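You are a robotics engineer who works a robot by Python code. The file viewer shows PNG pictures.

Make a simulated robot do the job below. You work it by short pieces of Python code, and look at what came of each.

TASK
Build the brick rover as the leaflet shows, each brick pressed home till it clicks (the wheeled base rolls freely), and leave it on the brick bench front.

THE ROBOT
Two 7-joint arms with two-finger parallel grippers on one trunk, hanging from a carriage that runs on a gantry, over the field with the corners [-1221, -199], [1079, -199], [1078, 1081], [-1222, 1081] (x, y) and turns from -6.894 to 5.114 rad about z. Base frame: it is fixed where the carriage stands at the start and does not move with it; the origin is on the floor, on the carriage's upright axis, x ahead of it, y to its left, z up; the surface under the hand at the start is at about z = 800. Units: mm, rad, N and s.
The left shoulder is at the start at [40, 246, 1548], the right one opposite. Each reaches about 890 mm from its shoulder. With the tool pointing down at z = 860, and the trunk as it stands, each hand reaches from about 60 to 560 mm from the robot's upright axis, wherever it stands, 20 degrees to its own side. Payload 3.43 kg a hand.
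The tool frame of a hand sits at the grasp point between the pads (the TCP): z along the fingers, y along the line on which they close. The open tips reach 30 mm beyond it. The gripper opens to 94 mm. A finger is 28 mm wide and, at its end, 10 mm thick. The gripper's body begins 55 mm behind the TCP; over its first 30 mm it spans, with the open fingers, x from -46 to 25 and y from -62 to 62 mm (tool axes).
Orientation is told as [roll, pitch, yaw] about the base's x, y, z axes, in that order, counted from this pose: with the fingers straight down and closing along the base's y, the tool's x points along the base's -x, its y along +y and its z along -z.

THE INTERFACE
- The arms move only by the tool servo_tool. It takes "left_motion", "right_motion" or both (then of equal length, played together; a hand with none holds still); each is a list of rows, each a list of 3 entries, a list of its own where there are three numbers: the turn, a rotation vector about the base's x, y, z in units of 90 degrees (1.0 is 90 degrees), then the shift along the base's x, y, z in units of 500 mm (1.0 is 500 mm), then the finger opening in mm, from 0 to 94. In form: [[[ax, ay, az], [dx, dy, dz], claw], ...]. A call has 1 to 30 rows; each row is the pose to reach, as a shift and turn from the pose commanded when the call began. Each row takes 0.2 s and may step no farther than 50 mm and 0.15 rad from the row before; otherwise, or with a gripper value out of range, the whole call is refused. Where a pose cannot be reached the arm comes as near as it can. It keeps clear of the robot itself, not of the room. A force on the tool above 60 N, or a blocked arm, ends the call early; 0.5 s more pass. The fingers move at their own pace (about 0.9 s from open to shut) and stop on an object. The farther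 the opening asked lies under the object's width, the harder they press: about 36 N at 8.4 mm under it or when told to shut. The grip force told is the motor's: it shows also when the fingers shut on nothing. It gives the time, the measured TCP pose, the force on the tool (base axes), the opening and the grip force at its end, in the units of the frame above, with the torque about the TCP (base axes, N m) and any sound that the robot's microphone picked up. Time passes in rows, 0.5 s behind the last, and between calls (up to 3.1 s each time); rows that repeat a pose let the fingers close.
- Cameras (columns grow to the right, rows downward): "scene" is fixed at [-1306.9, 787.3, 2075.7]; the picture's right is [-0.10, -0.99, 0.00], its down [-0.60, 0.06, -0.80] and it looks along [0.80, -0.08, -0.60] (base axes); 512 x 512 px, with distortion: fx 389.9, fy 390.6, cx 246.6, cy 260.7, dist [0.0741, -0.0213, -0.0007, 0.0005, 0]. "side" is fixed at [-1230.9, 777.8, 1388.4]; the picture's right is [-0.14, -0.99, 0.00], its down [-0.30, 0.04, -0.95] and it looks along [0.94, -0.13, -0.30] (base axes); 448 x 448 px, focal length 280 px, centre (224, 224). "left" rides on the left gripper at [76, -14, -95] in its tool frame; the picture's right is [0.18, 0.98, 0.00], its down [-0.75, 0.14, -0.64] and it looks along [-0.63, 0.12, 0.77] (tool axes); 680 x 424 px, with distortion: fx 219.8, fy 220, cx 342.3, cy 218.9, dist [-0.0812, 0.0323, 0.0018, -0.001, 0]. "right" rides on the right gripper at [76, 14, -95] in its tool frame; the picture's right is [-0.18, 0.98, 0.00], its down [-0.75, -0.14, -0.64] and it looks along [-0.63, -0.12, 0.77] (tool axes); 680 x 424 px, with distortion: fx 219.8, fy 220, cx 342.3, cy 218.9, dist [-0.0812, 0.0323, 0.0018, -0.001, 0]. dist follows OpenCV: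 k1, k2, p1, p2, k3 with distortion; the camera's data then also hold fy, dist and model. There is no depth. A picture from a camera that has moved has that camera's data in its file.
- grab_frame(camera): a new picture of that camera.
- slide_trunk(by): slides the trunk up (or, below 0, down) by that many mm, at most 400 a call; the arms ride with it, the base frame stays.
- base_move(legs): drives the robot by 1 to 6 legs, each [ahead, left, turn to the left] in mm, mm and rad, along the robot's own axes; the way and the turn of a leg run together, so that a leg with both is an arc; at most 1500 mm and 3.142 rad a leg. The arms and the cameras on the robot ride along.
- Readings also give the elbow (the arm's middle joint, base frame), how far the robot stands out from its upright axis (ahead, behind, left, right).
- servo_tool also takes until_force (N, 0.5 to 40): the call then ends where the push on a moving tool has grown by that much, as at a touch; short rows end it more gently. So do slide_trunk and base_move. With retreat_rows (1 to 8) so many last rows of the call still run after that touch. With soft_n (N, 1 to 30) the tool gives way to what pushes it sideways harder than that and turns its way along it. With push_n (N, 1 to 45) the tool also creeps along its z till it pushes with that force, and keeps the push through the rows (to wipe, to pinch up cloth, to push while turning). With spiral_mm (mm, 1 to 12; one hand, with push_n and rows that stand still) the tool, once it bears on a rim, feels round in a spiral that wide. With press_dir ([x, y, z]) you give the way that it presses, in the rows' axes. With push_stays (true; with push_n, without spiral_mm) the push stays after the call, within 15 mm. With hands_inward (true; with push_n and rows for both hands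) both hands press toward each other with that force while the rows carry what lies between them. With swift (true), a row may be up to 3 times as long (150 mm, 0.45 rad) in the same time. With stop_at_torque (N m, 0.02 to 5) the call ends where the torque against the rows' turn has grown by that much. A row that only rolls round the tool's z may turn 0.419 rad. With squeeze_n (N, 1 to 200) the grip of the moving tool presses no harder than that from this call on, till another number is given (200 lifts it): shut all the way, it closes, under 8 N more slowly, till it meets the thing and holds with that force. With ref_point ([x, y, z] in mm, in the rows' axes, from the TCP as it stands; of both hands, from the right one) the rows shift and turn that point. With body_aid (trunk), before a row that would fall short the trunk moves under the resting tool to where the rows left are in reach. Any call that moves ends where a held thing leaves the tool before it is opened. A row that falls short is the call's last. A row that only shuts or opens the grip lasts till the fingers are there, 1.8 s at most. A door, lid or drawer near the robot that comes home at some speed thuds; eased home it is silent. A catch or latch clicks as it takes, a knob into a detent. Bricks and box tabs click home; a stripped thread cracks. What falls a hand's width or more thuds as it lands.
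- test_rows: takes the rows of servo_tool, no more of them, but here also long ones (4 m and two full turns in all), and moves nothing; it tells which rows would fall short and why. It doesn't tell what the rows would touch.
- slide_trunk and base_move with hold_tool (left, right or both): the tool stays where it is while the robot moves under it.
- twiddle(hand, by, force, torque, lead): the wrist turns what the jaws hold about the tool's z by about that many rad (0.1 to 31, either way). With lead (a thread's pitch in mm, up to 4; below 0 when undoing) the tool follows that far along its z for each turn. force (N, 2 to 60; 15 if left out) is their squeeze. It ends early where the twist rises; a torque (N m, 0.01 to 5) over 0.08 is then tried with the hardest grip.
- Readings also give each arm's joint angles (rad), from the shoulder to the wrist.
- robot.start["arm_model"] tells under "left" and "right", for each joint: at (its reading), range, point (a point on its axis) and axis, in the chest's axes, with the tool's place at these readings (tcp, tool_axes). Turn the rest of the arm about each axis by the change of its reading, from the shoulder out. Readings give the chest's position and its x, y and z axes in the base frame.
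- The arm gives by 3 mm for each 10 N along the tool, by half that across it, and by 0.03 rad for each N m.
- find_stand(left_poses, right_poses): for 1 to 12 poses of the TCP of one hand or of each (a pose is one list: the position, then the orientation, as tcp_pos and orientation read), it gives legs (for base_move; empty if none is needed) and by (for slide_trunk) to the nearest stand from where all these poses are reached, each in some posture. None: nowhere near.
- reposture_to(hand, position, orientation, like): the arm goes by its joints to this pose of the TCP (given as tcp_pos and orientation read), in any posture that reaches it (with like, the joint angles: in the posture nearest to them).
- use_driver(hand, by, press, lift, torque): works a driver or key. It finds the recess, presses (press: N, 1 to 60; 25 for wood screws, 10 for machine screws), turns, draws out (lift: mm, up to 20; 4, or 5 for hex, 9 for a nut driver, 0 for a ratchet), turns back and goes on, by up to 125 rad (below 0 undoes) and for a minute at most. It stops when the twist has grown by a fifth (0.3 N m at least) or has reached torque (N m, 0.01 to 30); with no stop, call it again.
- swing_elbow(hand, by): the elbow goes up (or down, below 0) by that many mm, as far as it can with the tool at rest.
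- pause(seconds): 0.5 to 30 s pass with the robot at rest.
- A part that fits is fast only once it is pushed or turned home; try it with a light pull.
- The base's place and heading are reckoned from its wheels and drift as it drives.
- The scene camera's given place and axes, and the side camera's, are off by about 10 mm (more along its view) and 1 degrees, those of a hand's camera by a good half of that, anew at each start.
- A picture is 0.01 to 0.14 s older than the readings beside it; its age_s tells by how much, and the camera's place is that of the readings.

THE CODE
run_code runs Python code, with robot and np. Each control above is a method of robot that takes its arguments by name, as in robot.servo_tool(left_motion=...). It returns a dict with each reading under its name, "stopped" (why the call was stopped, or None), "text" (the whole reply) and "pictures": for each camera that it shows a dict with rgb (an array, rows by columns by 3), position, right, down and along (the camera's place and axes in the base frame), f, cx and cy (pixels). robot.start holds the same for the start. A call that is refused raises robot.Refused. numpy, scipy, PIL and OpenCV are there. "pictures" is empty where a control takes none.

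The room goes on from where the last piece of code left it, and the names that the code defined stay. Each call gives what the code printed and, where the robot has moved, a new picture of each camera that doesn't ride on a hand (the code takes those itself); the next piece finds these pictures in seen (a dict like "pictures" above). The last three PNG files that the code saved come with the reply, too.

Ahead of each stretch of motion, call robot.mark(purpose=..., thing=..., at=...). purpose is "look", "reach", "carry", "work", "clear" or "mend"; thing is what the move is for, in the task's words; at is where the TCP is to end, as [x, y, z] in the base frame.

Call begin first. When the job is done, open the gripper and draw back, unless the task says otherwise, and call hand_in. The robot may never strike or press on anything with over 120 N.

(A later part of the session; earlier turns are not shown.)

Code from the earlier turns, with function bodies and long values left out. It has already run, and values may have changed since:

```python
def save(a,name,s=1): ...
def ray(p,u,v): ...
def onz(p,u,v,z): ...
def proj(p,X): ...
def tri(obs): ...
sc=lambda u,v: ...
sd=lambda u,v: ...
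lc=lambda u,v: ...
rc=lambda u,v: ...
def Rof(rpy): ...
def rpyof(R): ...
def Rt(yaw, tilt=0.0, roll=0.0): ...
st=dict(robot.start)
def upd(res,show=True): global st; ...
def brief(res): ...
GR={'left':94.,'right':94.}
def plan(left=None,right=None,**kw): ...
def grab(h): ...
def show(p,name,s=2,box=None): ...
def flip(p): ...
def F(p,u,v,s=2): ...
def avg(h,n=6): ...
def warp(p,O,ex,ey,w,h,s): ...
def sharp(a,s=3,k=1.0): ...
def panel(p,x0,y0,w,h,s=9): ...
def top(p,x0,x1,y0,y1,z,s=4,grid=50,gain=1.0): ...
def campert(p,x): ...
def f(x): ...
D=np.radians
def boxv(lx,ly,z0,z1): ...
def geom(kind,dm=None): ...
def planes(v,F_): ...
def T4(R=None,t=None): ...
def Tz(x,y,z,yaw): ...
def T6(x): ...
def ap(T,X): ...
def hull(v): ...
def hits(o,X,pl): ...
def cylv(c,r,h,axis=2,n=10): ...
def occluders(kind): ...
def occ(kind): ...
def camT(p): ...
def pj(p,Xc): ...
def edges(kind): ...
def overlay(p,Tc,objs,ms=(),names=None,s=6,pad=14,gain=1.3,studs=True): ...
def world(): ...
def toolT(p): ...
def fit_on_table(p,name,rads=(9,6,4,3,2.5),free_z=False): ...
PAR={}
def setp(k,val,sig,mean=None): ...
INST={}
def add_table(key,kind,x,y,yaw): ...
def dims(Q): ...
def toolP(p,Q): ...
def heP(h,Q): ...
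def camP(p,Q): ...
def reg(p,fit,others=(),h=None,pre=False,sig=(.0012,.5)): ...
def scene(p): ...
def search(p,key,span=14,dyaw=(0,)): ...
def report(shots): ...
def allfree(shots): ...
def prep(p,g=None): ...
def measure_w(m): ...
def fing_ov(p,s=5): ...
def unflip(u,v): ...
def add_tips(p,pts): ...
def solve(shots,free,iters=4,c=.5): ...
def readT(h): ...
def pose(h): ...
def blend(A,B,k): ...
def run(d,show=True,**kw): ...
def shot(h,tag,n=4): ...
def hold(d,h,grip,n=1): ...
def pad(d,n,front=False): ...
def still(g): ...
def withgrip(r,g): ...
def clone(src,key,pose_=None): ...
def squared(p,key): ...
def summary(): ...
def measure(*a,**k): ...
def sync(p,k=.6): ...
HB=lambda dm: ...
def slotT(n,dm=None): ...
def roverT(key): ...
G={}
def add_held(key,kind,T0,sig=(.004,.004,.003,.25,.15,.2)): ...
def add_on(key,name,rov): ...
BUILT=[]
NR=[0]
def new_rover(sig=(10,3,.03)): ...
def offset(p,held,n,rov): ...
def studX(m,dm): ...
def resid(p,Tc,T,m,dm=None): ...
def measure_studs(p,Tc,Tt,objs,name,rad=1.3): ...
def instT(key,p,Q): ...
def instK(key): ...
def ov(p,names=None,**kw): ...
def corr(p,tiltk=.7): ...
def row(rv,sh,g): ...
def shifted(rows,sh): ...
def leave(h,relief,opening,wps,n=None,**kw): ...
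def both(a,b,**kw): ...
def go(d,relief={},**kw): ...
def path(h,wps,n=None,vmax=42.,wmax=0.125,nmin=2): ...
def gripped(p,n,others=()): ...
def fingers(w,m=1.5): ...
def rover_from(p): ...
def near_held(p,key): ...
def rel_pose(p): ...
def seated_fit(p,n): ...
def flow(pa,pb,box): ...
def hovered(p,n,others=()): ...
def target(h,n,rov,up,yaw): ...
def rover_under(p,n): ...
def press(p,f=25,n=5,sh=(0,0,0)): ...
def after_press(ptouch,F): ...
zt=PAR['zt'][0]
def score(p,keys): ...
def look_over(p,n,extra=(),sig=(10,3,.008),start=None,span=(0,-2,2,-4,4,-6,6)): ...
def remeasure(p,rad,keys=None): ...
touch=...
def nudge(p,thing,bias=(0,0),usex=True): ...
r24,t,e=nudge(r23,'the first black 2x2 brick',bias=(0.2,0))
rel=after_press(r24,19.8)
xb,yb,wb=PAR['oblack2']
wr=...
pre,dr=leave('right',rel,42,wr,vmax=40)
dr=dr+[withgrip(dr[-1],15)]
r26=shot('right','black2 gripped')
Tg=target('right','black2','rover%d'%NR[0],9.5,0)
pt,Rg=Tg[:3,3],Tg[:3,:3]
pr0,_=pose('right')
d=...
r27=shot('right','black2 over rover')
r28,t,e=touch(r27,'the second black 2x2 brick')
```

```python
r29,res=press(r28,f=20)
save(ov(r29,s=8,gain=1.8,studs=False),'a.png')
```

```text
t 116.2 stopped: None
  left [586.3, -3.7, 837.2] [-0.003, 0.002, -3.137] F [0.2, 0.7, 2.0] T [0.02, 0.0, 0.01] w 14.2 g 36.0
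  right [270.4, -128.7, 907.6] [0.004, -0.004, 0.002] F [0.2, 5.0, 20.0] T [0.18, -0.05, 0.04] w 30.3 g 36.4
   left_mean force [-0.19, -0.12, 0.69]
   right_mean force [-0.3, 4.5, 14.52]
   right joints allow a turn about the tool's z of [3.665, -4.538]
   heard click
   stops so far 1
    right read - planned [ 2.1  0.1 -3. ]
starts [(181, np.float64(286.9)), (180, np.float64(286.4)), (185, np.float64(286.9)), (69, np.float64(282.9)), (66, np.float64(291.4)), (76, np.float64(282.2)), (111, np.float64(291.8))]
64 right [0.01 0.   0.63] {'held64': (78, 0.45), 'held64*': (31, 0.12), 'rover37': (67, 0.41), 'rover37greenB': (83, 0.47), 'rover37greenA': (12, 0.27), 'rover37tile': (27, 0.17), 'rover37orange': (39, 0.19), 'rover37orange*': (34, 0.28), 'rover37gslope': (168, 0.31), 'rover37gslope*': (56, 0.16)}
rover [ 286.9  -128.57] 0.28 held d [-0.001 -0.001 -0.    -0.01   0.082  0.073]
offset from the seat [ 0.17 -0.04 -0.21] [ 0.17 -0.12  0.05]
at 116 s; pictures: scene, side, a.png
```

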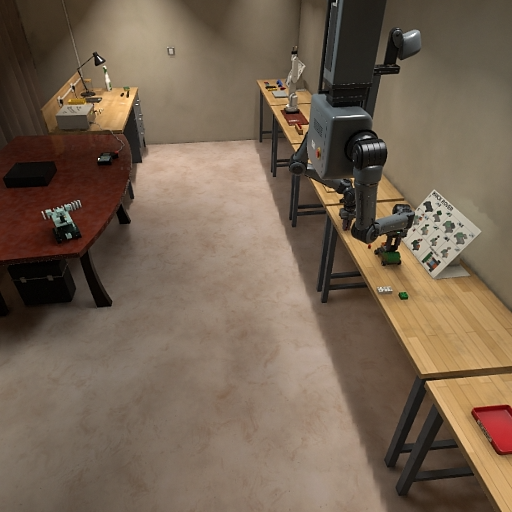

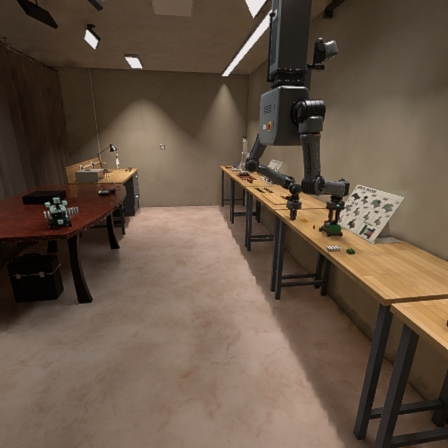

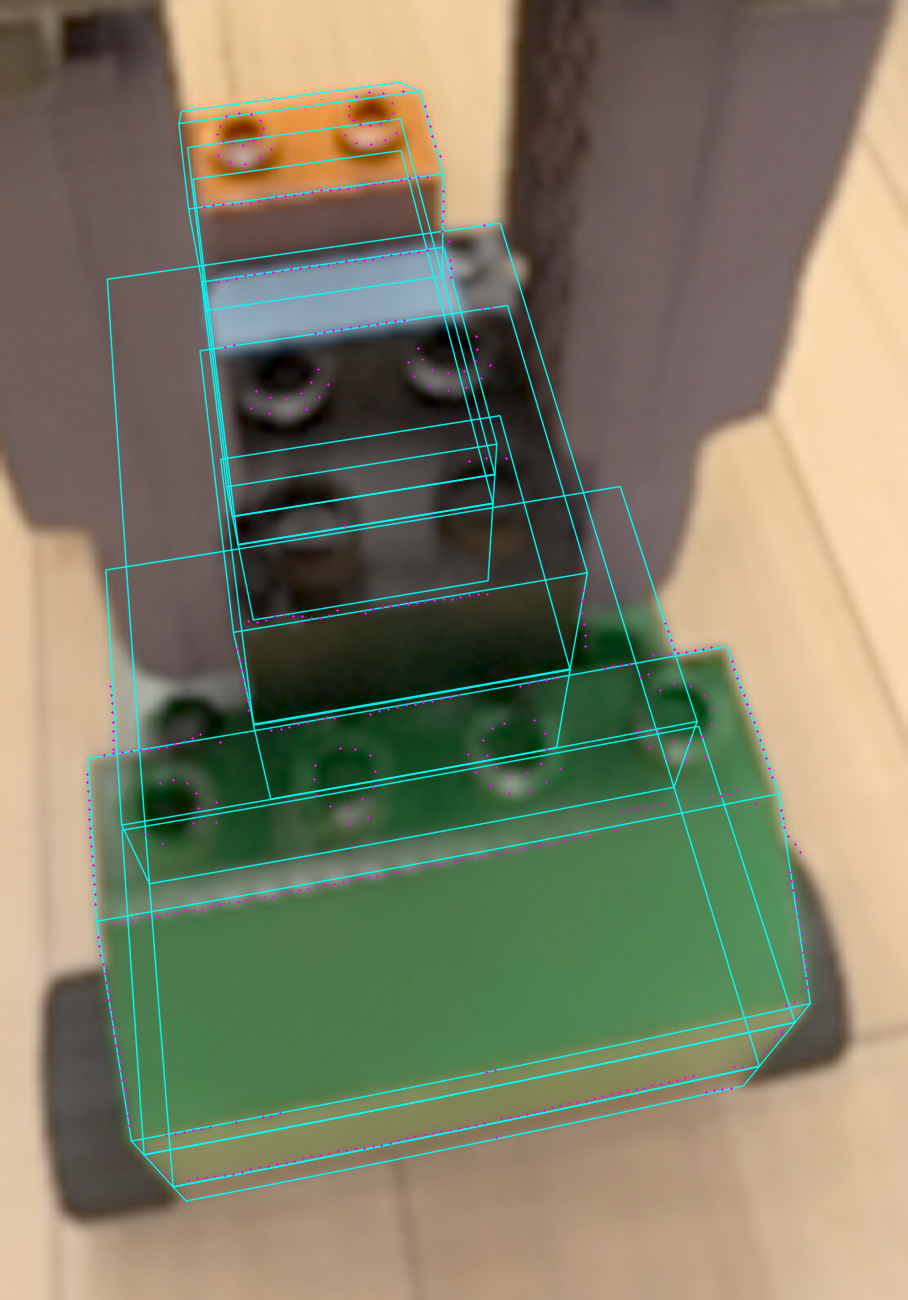

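```python
BUILT.append('black2')
rel=after_press(r28,19.8)
pr0,_=pose('right');xb,yb,wb=PAR['owbrick']
wr=[(pr0+[0,0,30],None,44),(pr0+[-36,16,30],None,52),([xb+22,yb-10,888],Rt(wb),80),([xb,yb,864],None,80),([xb,yb,zt+35],None,80)]
pre,dr=leave('right',rel,44,wr,vmax=38);dr=pre+dr;dr=dr+[withgrip(dr[-1],48)]
d={'right_motion':dr}
print(len(dr),robot.test_rows(**d)['text'])
robot.mark(purpose='reach',thing='the white 2x4 brick',at=[round(xb,1),round(yb,1),round(zt+35,1)])
res=go(d,{'right':rel})
r30=shot('right','wbrick gripped');gripped(r30,'wbrick');print(st['right_joint angles'])
save(ov(r30,['wbrick_g'],s=7,gain=1),'a.png');save(flip(r30),'r.png',2)
```

```text
15 every row is in reach
t 120.8 stopped: None
  left [586.3, -3.7, 837.2] [-0.005, 0.002, -3.137] F [0.1, 0.3, -0.9] T [0.0, -0.01, -0.02] w 14.2 g 36.2
  right [42.4, -14.2, 834.8] [-0.001, -0.006, -0.045] F [0.0, 0.3, 0.1] T [0.01, -0.01, 0.03] w 62.9 g 35.9
   right joints allow a turn about the tool's z of [2.618, -4.014]
   stops so far 1
    right read - planned [ 1.9 -0.7  1.8]
65 right [0.01 0.   0.89] {'wbrick_g': (208, 0.4), 'wbrick_g*': (144, 0.16)}
wbrick in the tool [ 1.22  0.1  35.77] moved by [ 0.425 -0.367  0.006] [0.4 0.9]
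[-0.363, 0.44, -0.265, 1.684, -0.696, -1.093, -0.464]
at 121 s; pictures: scene, side, a.png, r.png
```

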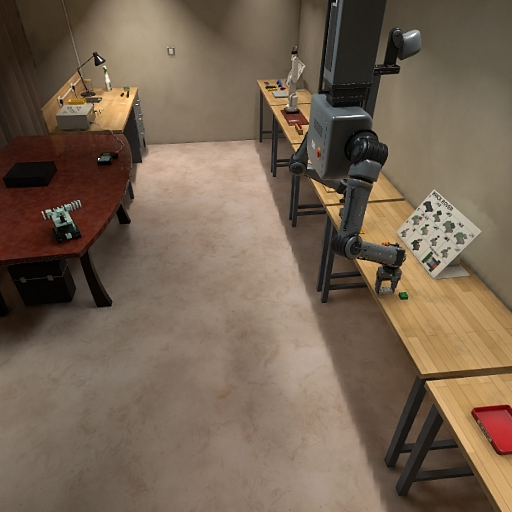

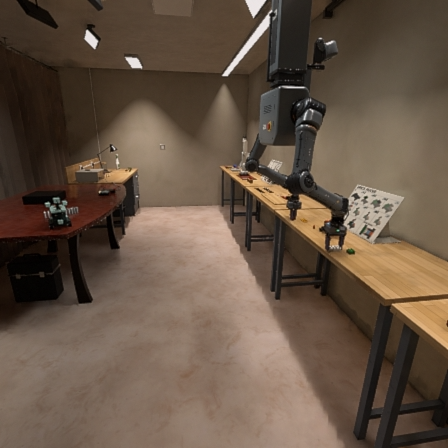

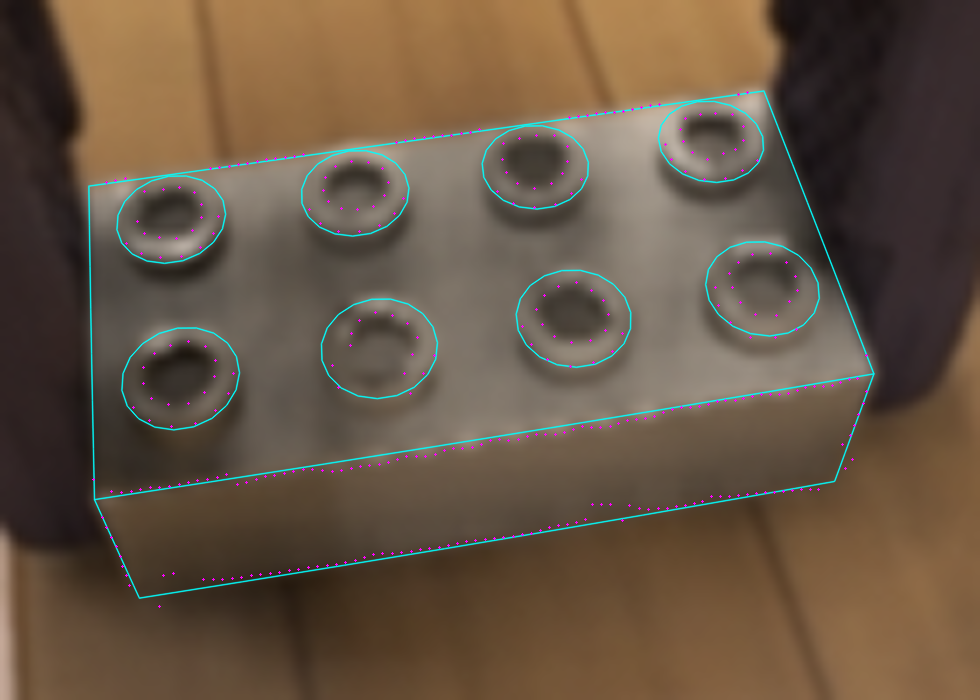

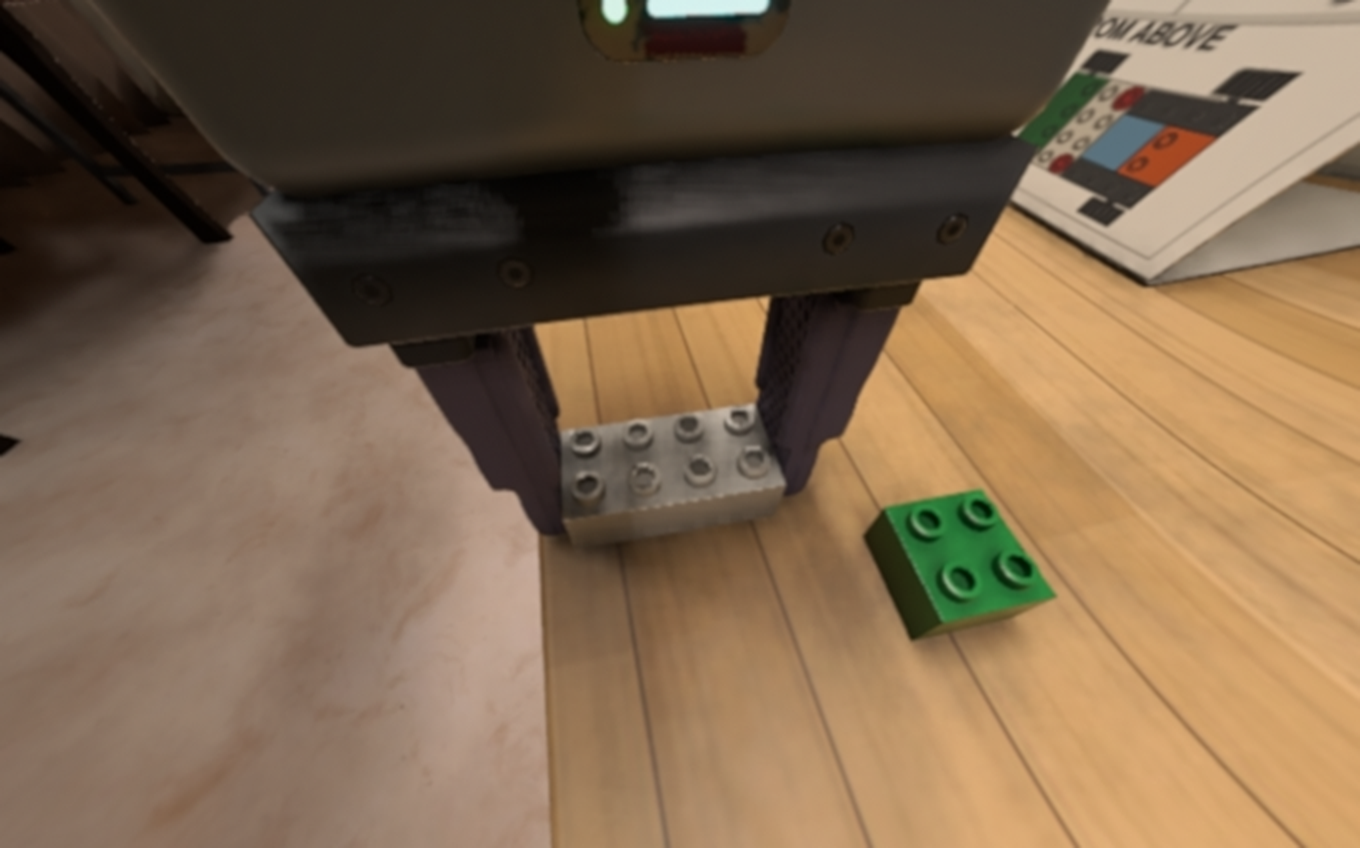

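```python
Tg=target('right','wbrick','rover%d'%NR[0],9.5,0);pt,Rg=Tg[:3,3],Tg[:3,:3];print(pt,np.degrees(rpyof(Rg)))
pr0,_=pose('right')
d=plan(right=[(pr0+[2,-1,32],None,None),(pr0+[50,-26,98],None,None),(pt+[-50,22,16],Rg,None),(pt+[-6,2,8],None,None),(pt,None,None)],vmax=40)
print(len(d['right_motion']),robot.test_rows(**d)['text'])
robot.mark(purpose='carry',thing='the white 2x4 brick',at=pt.round(1).tolist())
res=run(d)
r31=shot('right','wbrick over rover');t,e=look_over(r31,'wbrick');print(st['right_joint angles'])
save(ov(r31,s=8,gain=1.6,studs=False),'a.png')
```

```text
[ 269.8834316  -128.59973222  932.6767096 ] [-0.09246869 -0.30975062  0.47133536]
11 every row is in reach
t 123.6 stopped: None
  left [586.4, -3.7, 837.2] [-0.005, 0.002, -3.137] F [-0.7, 1.4, -0.2] T [0.01, 0.0, 0.01] w 14.2 g 36.1
  right [268.3, -128.9, 933.6] [0.0, -0.009, 0.009] F [0.7, 0.0, -0.3] T [0.0, -0.03, -0.01] w 62.9 g 36.6
   right joints allow a turn about the tool's z of [5.236, -3.316]
   stops so far 1
    right read - planned [-1.6 -0.3  0.9]
starts [(184, np.float64(283.9)), (182, np.float64(283.7)), (172, np.float64(284.1)), (68, np.float64(281.8)), (128, np.float64(288.1)), (80, np.float64(279.8)), (114, np.float64(288.3))]
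66 right [0.01 0.01 1.3 ] {'held66': (206, 0.21), 'held66*': (131, 0.16), 'rover38': (58, 1.77), 'rover38greenB': (123, 1.79), 'rover38greenA': (18, 0.19), 'rover38orange': (35, 0.14), 'rover38orange*': (34, 0.26), 'rover38gslope': (189, 0.26), 'rover38gslope*': (62, 0.21), 'rover38black1': (29, 0.88), 'rover38black2': (56, 0.76)}
rover [ 283.87 -128.95] 0.24 held d [ 0.001 -0.002  0.     0.053  0.054  0.105]
offset from the seat [-0.07  0.3   9.42] [ 0.08 -0.27  0.04]
[0.035, -0.033, -0.428, 1.536, -0.948, -1.58, -0.202]
at 124 s; pictures: scene, side, a.png
```

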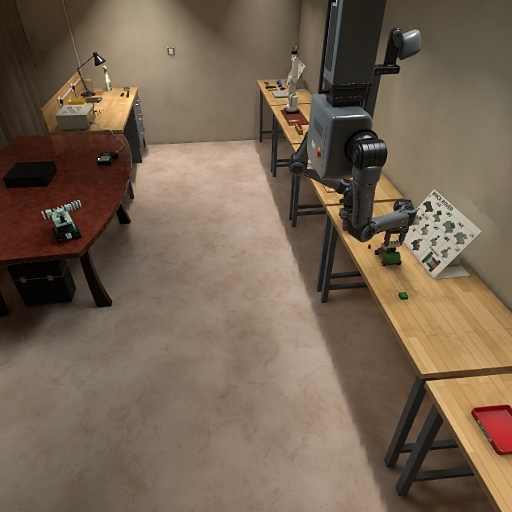

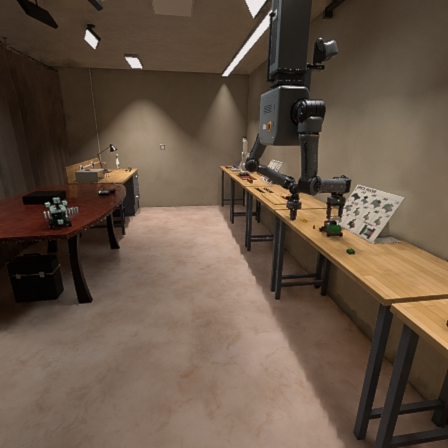

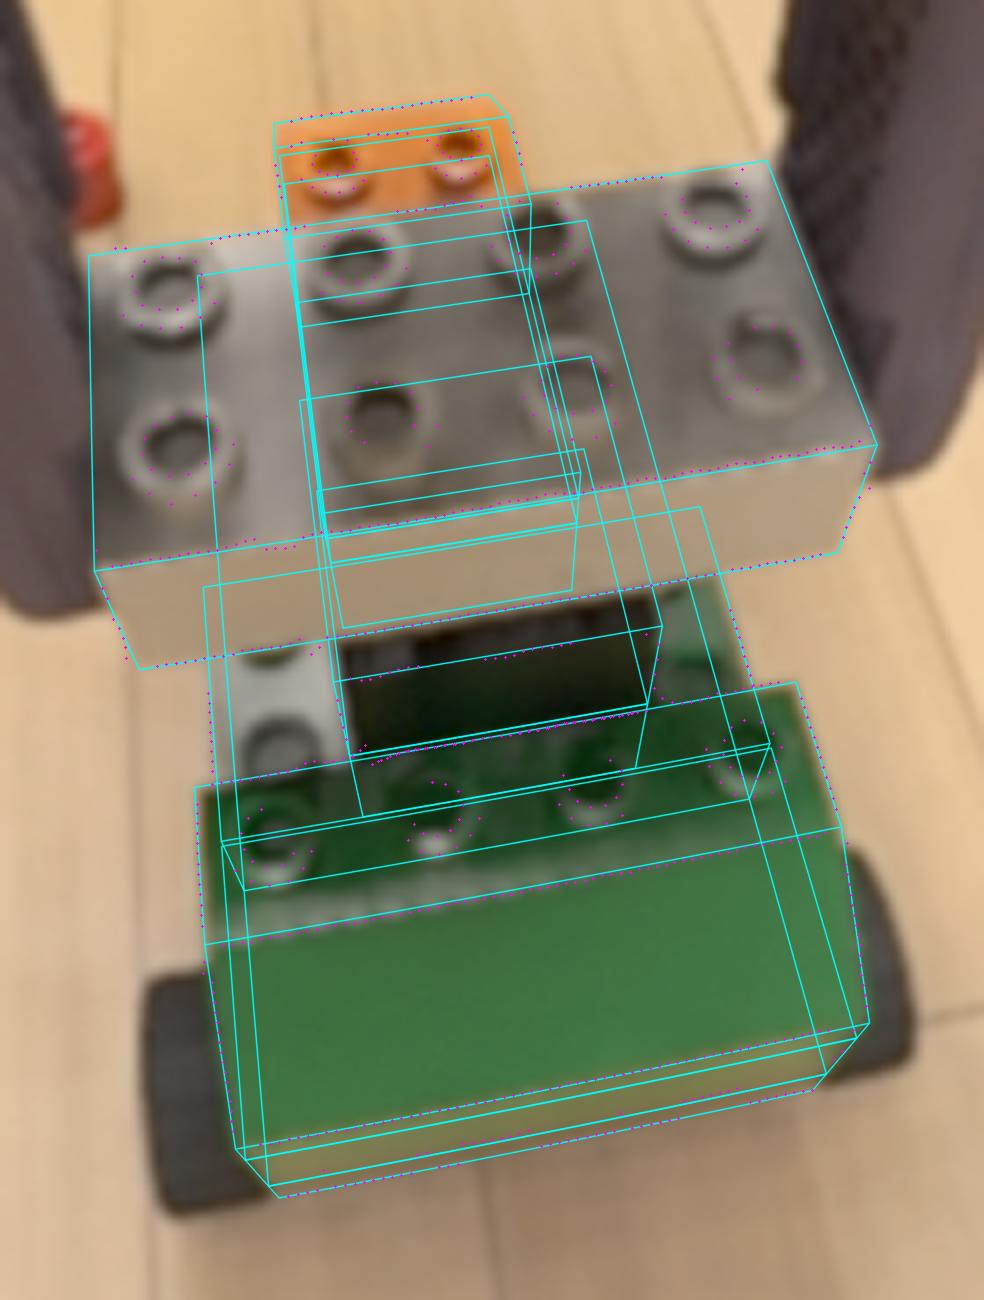

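```python
r32,t,e=touch(r31,'the white 2x4 brick',bias=(0.2,0))
save(ov(r32,s=8,gain=1.6,studs=False),'a.png')
```

```text
t 125.3 stopped: stopped in row 6 (right hand): the force on the tool changed by as much as was asked; the commanded pose now lies on the row's line, as far along as the tool got
  left [586.4, -3.7, 837.2] [-0.005, 0.002, -3.137] F [-1.0, 0.5, 0.9] T [-0.01, -0.02, -0.03] w 14.2 g 36.3
  right [270.4, -129.0, 927.6] [0.0, -0.001, 0.009] F [0.2, -0.3, -0.3] T [-0.09, 0.01, 0.01] w 62.9 g 35.9
   right joints allow a turn about the tool's z of [4.712, -3.316]
   stops so far 1
   stopped in row 6 (right hand) the force on the tool changed by as much as was asked; the commanded pose now lies on the row's line, as far along as the tool got
    right read - planned [1.4 0.1 6.1]
starts [(167, np.float64(285.3)), (84, np.float64(281.7)), (179, np.float64(285.6))]
67 right [ 0.01 -0.    1.14] {'held67': (208, 0.18), 'held67*': (130, 0.18), 'rover39': (60, 1.71), 'rover39greenB': (127, 1.81), 'rover39greenA': (14, 0.06), 'rover39orange': (39, 0.14), 'rover39orange*': (34, 0.26), 'rover39gslope': (179, 0.23), 'rover39gslope*': (62, 0.24), 'rover39black1': (22, 0.92), 'rover39black2': (31, 0.86)}
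rover [ 285.68 -128.74] 0.35 held d [-0.    -0.002  0.     0.102  0.009  0.005]
offset from the seat [ 0.21 -0.11  2.59] [ 0.05  0.14 -0.06]
at 126 s; pictures: scene, side, a.png
```

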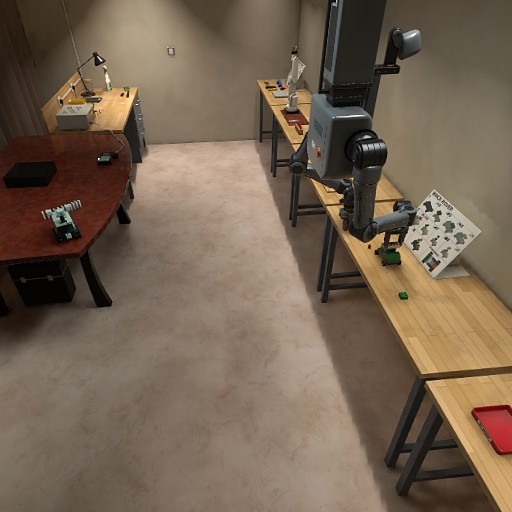

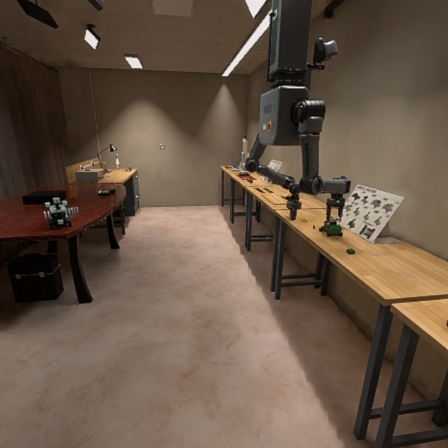

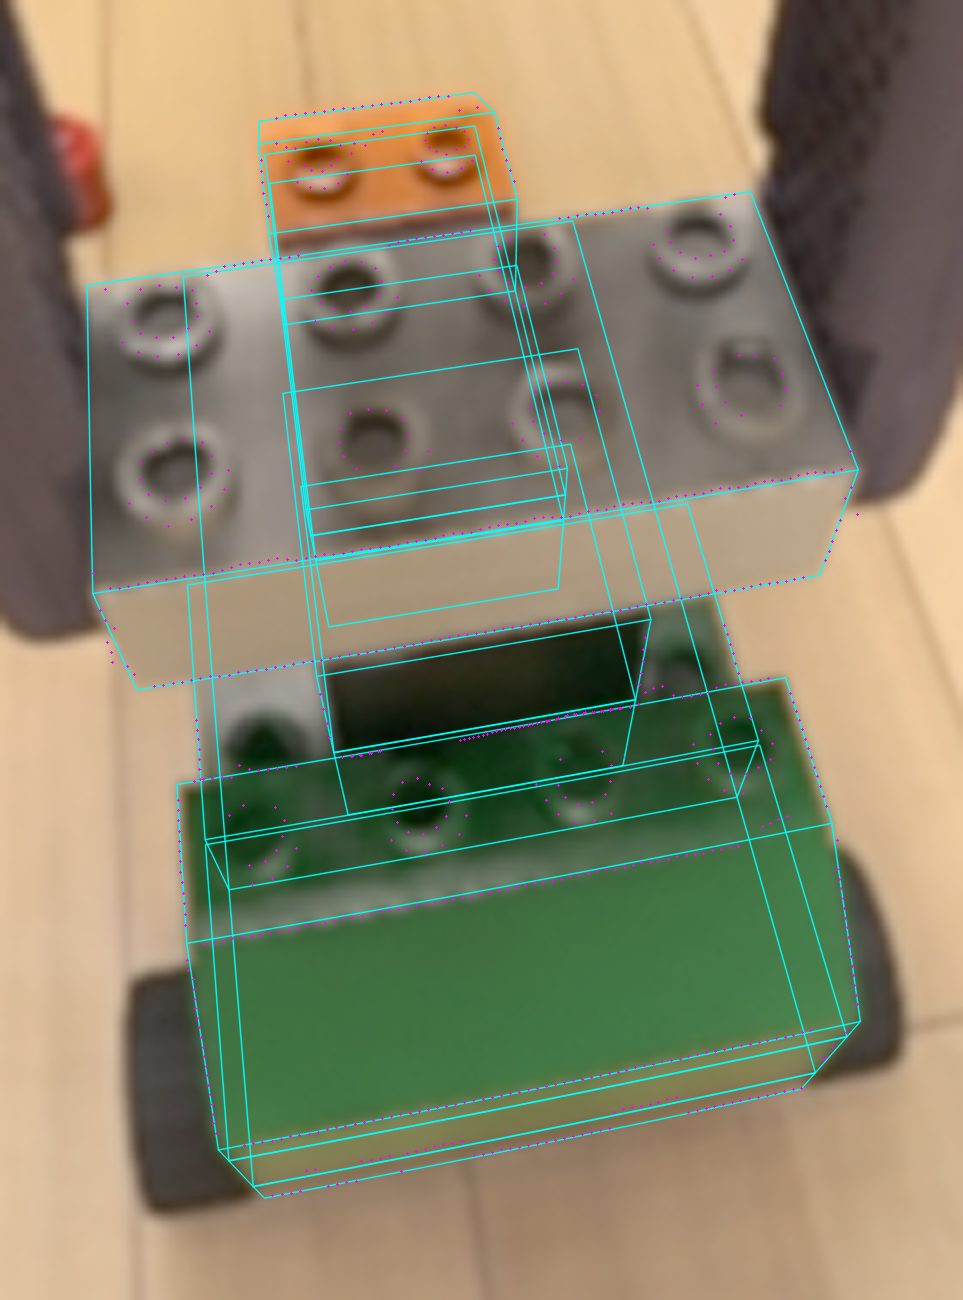

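```python
r33,res=press(r32,f=20)
save(ov(r33,s=8,gain=1.6,studs=False),'a.png')
```

```text
t 127.8 stopped: None
  left [586.3, -3.6, 837.2] [-0.003, 0.002, -3.137] F [0.2, 1.0, 1.9] T [0.0, -0.02, 0.05] w 14.2 g 36.1
  right [270.2, -128.7, 923.7] [0.001, -0.006, 0.007] F [-0.5, 6.5, 20.6] T [0.13, -0.03, 0.01] w 62.9 g 35.8
   left_mean force [-0.02, 0.03, 0.73]
   right_mean force [-0.17, 5.25, 15.45]
   right joints allow a turn about the tool's z of [4.363, -4.538]
   heard click
   stops so far 1
    right read - planned [-0.2  0.3 -3.9]
starts [(188, np.float64(286.4)), (168, np.float64(286.0)), (185, np.float64(286.5)), (91, np.float64(282.8)), (133, np.float64(291.0)), (82, np.float64(282.0)), (132, np.float64(291.0))]
68 right [ 0.01 -0.01  1.04] {'held68': (207, 0.24), 'held68*': (134, 0.19), 'rover40': (61, 1.69), 'rover40greenB': (129, 1.9), 'rover40greenA': (12, 0.06), 'rover40orange': (66, 0.18), 'rover40orange*': (34, 0.22), 'rover40gslope': (187, 0.39), 'rover40gslope*': (69, 0.19), 'rover40black1': (24, 1.1), 'rover40black2': (32, 1.07)}
rover [ 286.49 -128.28] 0.25 held d [-0.001 -0.002  0.     0.141  0.001 -0.027]
offset from the seat [ 0.28 -0.25 -0.31] [ 0.08 -0.09  0.  ]
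at 128 s; pictures: scene, side, a.png
```

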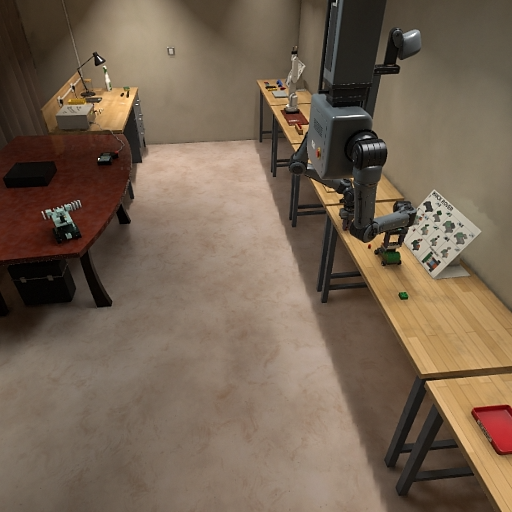

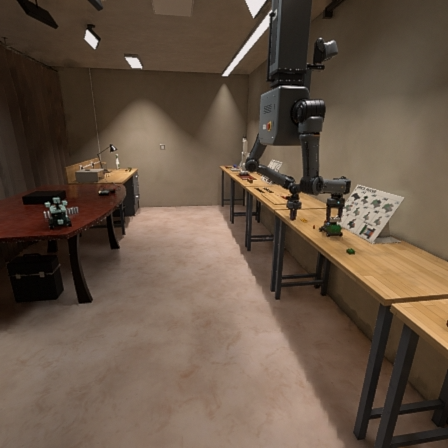

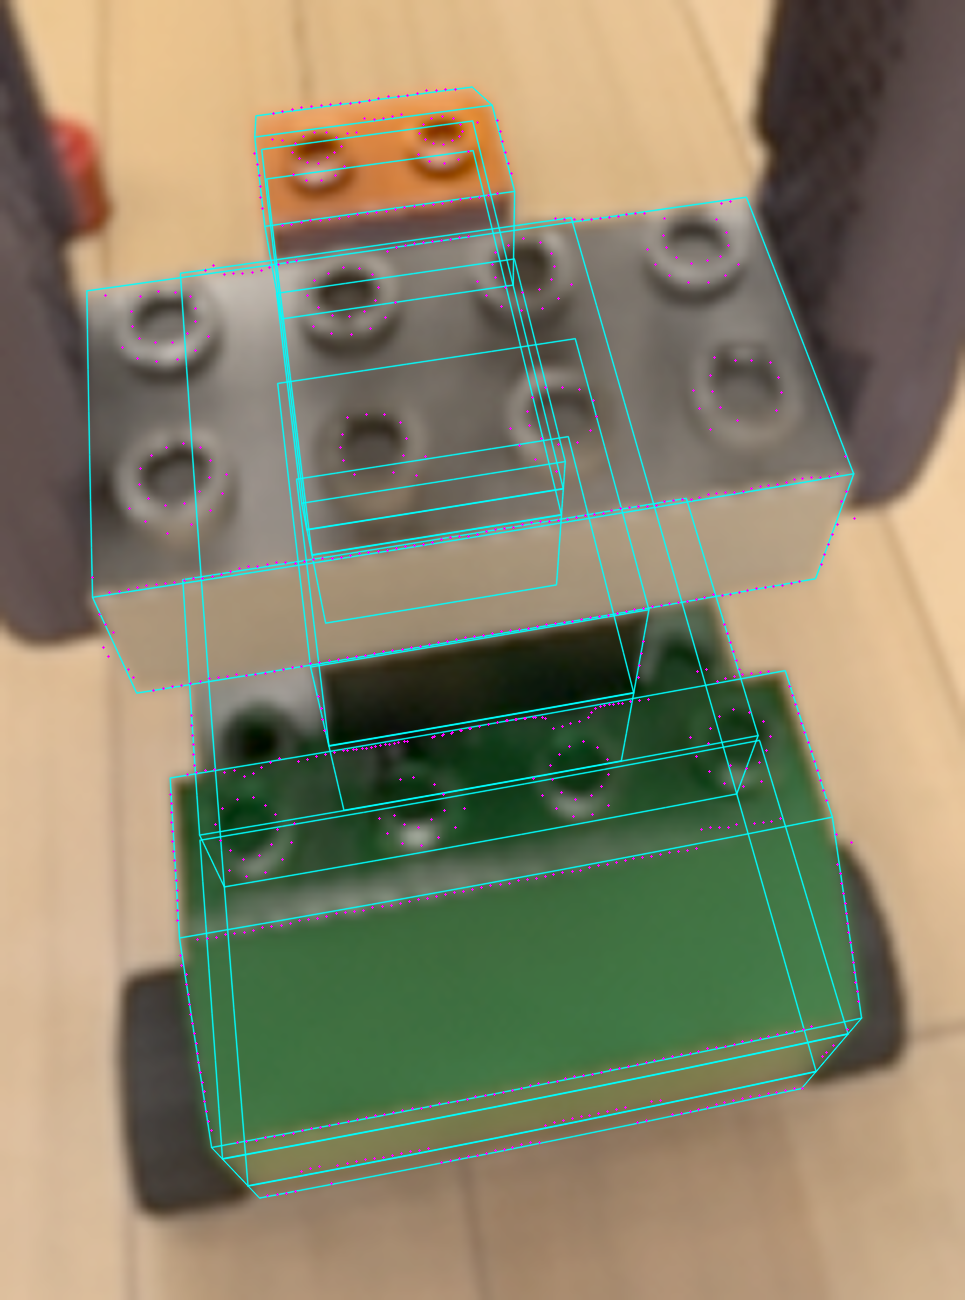

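```python
BUILT.append('wbrick')
rel=after_press(r32,19.8)
# a round part has no heading: keep it upright and square in the tool frame
G['left']=T4(np.diag([1.,-1,-1]),G['left'][:3,3])
Tg=target('left','red2','rover%d'%NR[0],9.5,-180);pt,Rg=Tg[:3,3],Tg[:3,:3];print(pt,np.degrees(rpyof(Rg)))
pl0,_=pose('left');pr0,_=pose('right')
wr=[(pr0+[0,0,28],None,76),(pr0+[-34,0,38],None,82),([120,-125,962],Rt(0,D(32)),94)]
wl=[(pl0+[-2,-1,32],None,None),(pl0+[-70,-34,110],None,None),(pt+[50,24,16],Rg,None),(pt+[6,3,8],None,None),(pt,None,None)]
n=len(path('left',wl));pre,dr=leave('right',rel,76,wr,vmax=34);dr=dr+[dr[-1]]*(n-len(dr))
d={'right_motion':pre+dr,'left_motion':[still(GR['left'])]*2+path('left',wl,n=n)}
print(n,len(dr),robot.test_rows(**d)['text'])
for a,b in zip(d['left_motion'],d['right_motion']):print((pl0+500*np.array(a[1])).round(),(pr0+500*np.array(b[1])-[0,0,rel]).round(),round(b[2]))
```

```text
[ 277.4134965  -152.8077002   955.06367258] [   0.           0.        -179.6460998]
13 13 every row is in reach
[587.  -3. 837.] [ 271. -129.  923.] 48
[587.  -3. 837.] [ 271. -129.  923.] 76
[586.  -4. 854.] [ 271. -129.  938.] 76
[575.  -9. 881.] [ 259. -129.  955.] 78
[550. -21. 909.] [ 229. -129.  961.] 83
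[526. -33. 937.] [ 204. -128.  961.] 85
[495. -48. 950.] [ 179. -127.  962.] 88
[460. -65. 954.] [ 154. -126.  962.] 91
[425. -82. 959.] [ 135. -126.  962.] 92
[390. -98. 963.] [ 124. -125.  962.] 94
[ 356. -115.  967.] [ 120. -125.  962.] 94
[ 321. -132.  970.] [ 120. -125.  962.] 94
[ 295. -144.  965.] [ 120. -125.  962.] 94
[ 281. -151.  960.] [ 120. -125.  962.] 94
[ 277. -153.  955.] [ 120. -125.  962.] 94
at 129 s; pictures: scene, side
```

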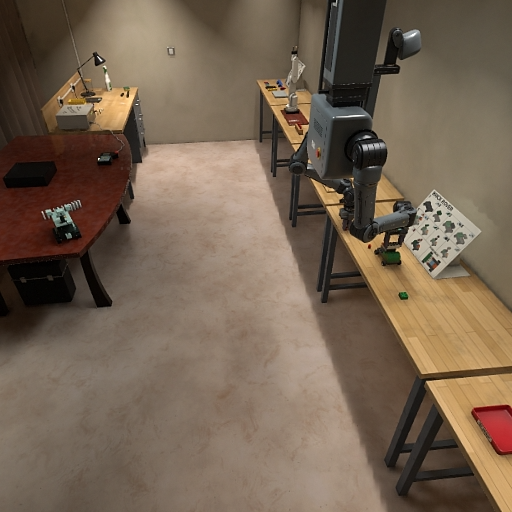

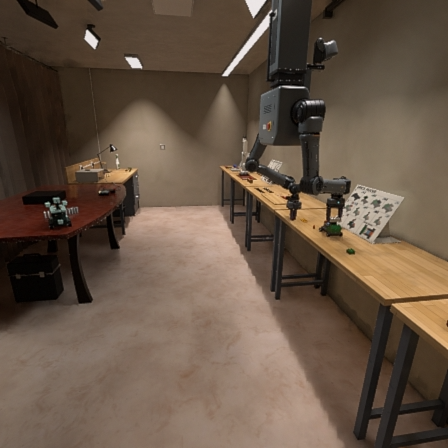

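```python
robot.mark(purpose='carry',thing='the first red round brick',at=pt.round(1).tolist())
res=go(d,{'right':rel})
l30=shot('left','red2 over rover');r34=shot('right','parked')
t,e=look_over(l30,'red2');print(st['left_joint angles'])
save(ov(l30,s=8,gain=1.5,studs=False),'a.png');save(flip(r34),'r.png',2);save(flip(l30),'l.png',2)
```

```text
t 135.9 stopped: None
  left [276.4, -152.7, 953.7] [-0.005, 0.002, -3.137] F [0.9, -0.5, 0.2] T [-0.03, 0.0, 0.0] w 14.2 g 36.0
  right [118.3, -124.8, 962.5] [0.004, -0.559, -0.001] F [0.4, 0.1, -0.2] T [0.05, 0.0, 0.0] w 92.9 g 0.0
   left joints allow a turn about the tool's z of [3.316, -4.538]
   right joints allow a turn about the tool's z of [1.745, 0.0]
   stops so far 1
    left read - planned [-1.   0.1 -1.4]
    right read - planned [-1.7  0.2  0.5]
starts [(497, np.float64(284.0)), (497, np.float64(284.0)), (259, np.float64(286.9)), (496, np.float64(284.0)), (207, np.float64(289.0)), (188, np.float64(279.8)), (204, np.float64(291.8))]
69 left [ 0.    0.04 -0.47] {'held69': (26, 0.1), 'held69*': (6, 0.11), 'rover41': (163, 0.31), 'rover41*': (67, 0.28), 'rover41greenA': (53, 0.21), 'rover41greenA*': (14, 0.37), 'rover41grey': (1, 0.19), 'rover41tile': (79, 0.12), 'rover41orange': (130, 0.12), 'rover41orange*': (31, 0.3), 'rover41black1': (13, 0.79), 'rover41black2': (45, 0.22), 'rover41wbrick': (156, 0.15), 'rover41wbrick*': (57, 0.12)}
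rover [ 284.02 -127.26] 0.52 held d [ 0.     0.001  0.    -0.025 -0.116  0.01 ]
offset from the seat [ 1.31 -0.62  8.32] [ 0.05  0.04 -0.27]
[0.136, -0.127, -0.463, 1.429, -0.923, -1.637, -0.169]
at 136 s; pictures: scene, side, a.png, r.png, l.png
```

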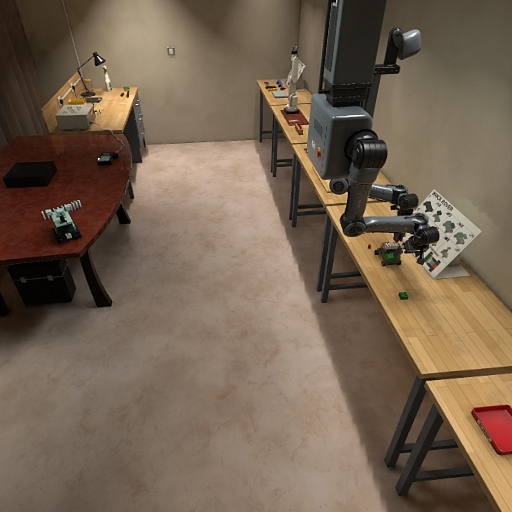

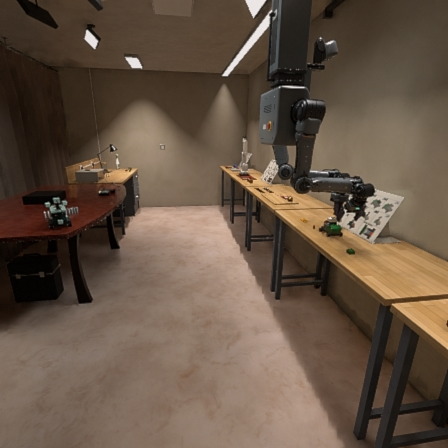

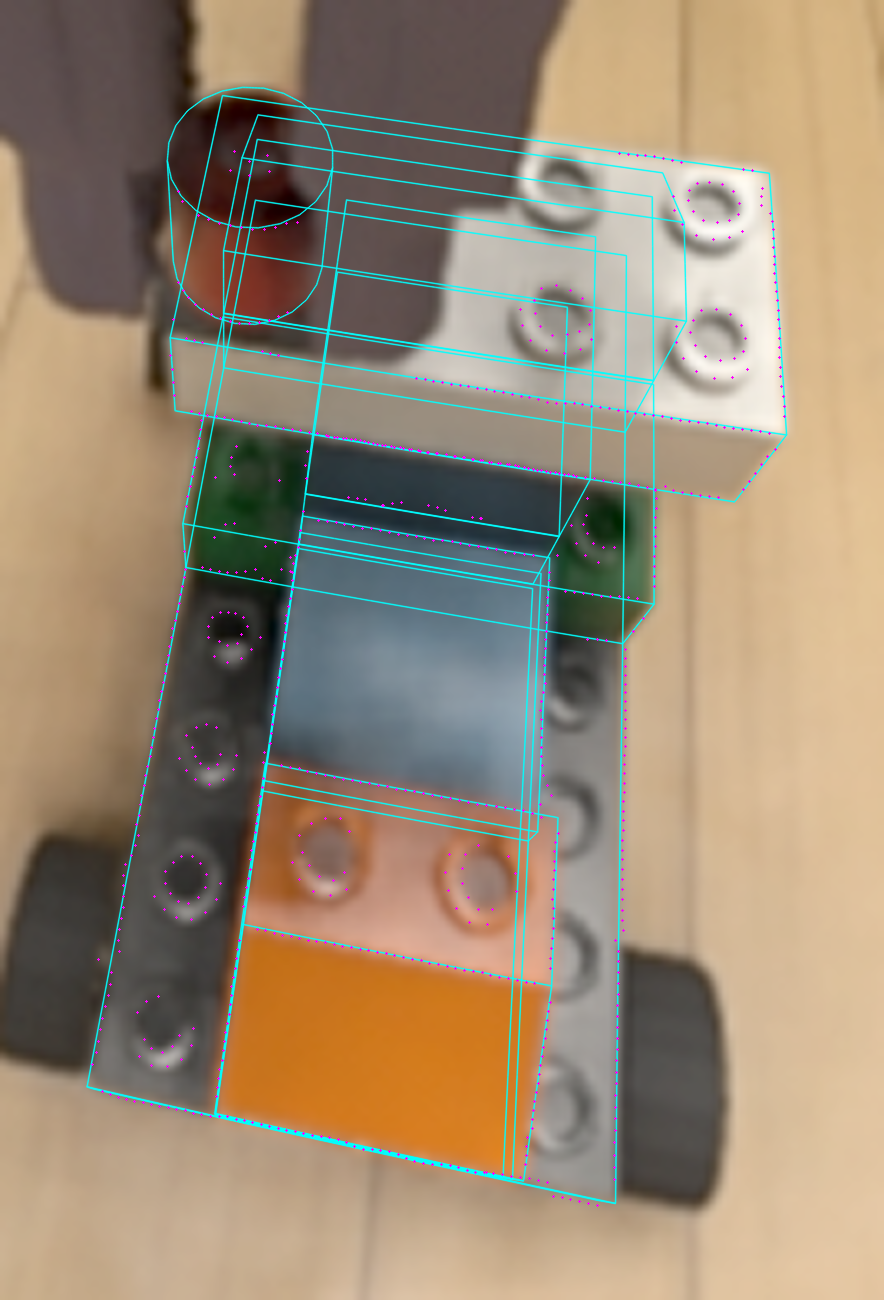

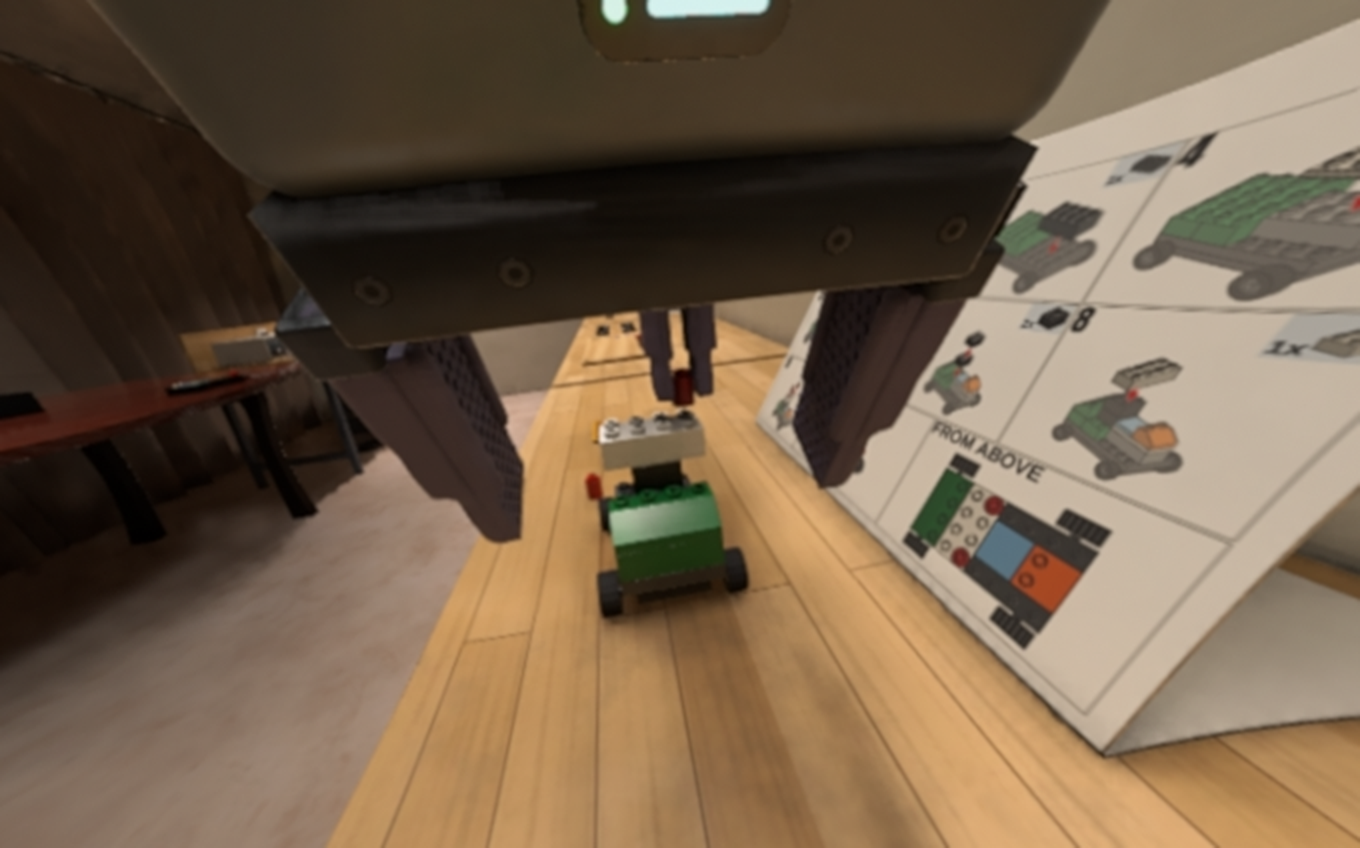

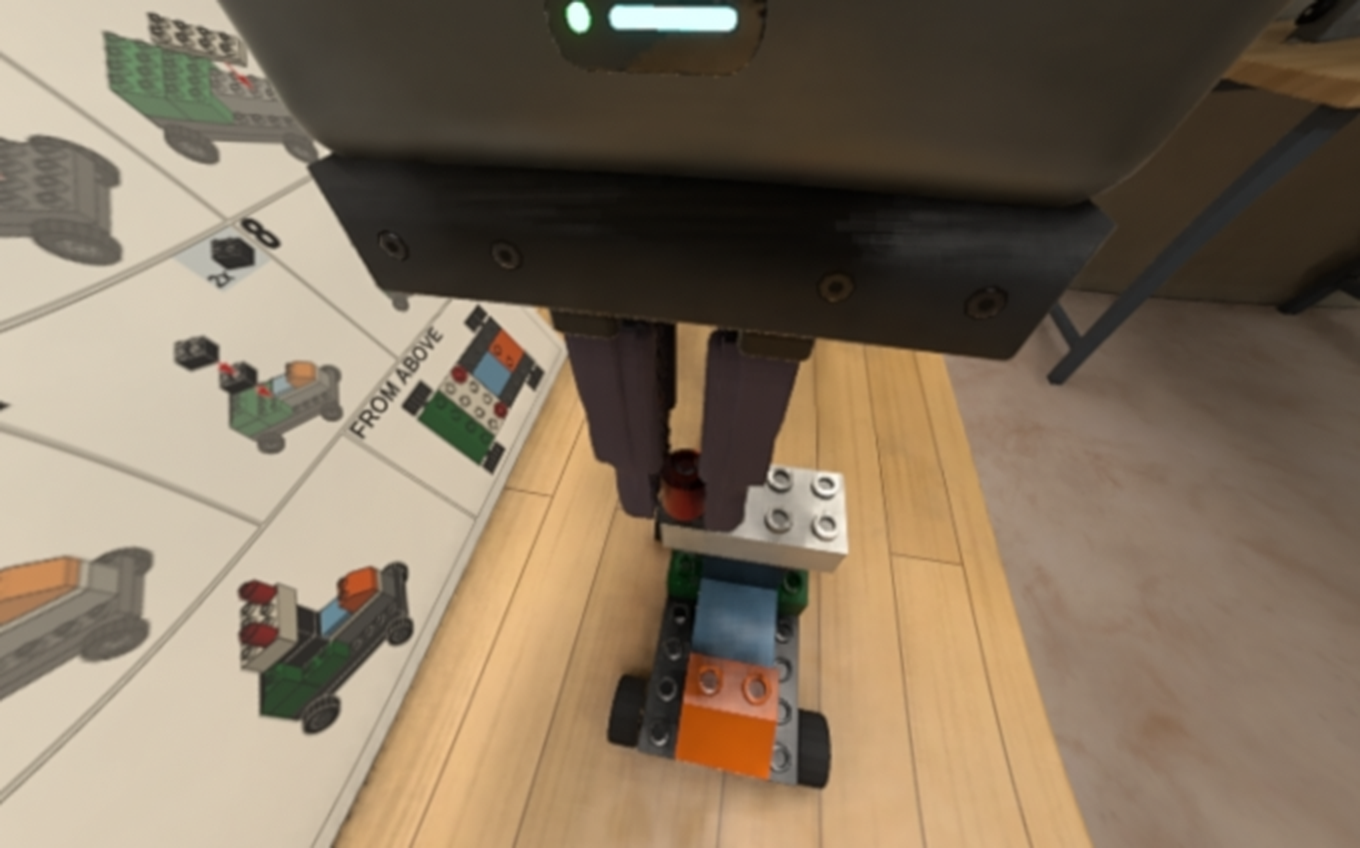

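```python
_corr=corr
def corr(p,tiltk=.7):
    if INST[p['name']]['kind'][0]!='round':return _corr(p,tiltk)
    t,e=offset(p,p['held'],p['name'],p['rov']);Rs=roverT(p['rov'])[:3,:3]
    return np.zeros(3),-Rs@np.array([t[0],t[1],0]),t[2]
l31,t,e=touch(l30,'the first red round brick',force=3)
print(st['left_joint angles'])
r35=shot('right','watch red2')
save(ov(l31,[l31['held'],l31['rov']+'wbrick'],s=10,gain=1.5,studs=False),'a.png');save(flip(r35)[150:320,270:400],'b.png',7)
```

```text
t 137.6 stopped: stopped in row 6 (left hand): the force on the tool changed by as much as was asked; the commanded pose now lies on the row's line, as far along as the tool got
  left [274.7, -152.6, 946.8] [-0.005, 0.002, -3.137] F [0.6, 0.0, -0.2] T [-0.01, 0.01, -0.02] w 14.2 g 36.1
  right [118.3, -125.0, 962.6] [0.004, -0.559, -0.001] F [-0.8, -0.9, 0.8] T [-0.01, 0.02, 0.01] w 92.9 g 0.1
   left joints allow a turn about the tool's z of [3.316, -4.189]
   stops so far 1
   stopped in row 6 (left hand) the force on the tool changed by as much as was asked; the commanded pose now lies on the row's line, as far along as the tool got
    left read - planned [-1.1 -1.4  2.8]
starts [(494, np.float64(283.1)), (494, np.float64(283.1)), (242, np.float64(285.6))]
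70 left [ 0.   -0.03 -1.05] {'held70': (27, 0.33), 'held70*': (4, 0.24), 'rover42': (168, 0.21), 'rover42*': (68, 0.26), 'rover42greenA': (59, 0.35), 'rover42greenA*': (13, 0.26), 'rover42grey': (2, 0.17), 'rover42tile': (82, 0.14), 'rover42orange': (136, 0.11), 'rover42orange*': (29, 0.45), 'rover42black1': (6, 0.48), 'rover42black2': (40, 0.23), 'rover42wbrick': (154, 0.18), 'rover42wbrick*': (54, 0.1)}
rover [ 283.13 -128.3 ] 0.52 held d [ 0.001  0.     0.     0.114 -0.033 -0.028]
offset from the seat [-0.   -0.15  2.15] [ 0.09 -0.05 -0.29]
[0.147, -0.115, -0.487, 1.408, -0.911, -1.611, -0.159]
at 138 s; pictures: scene, side, a.png, b.png
```

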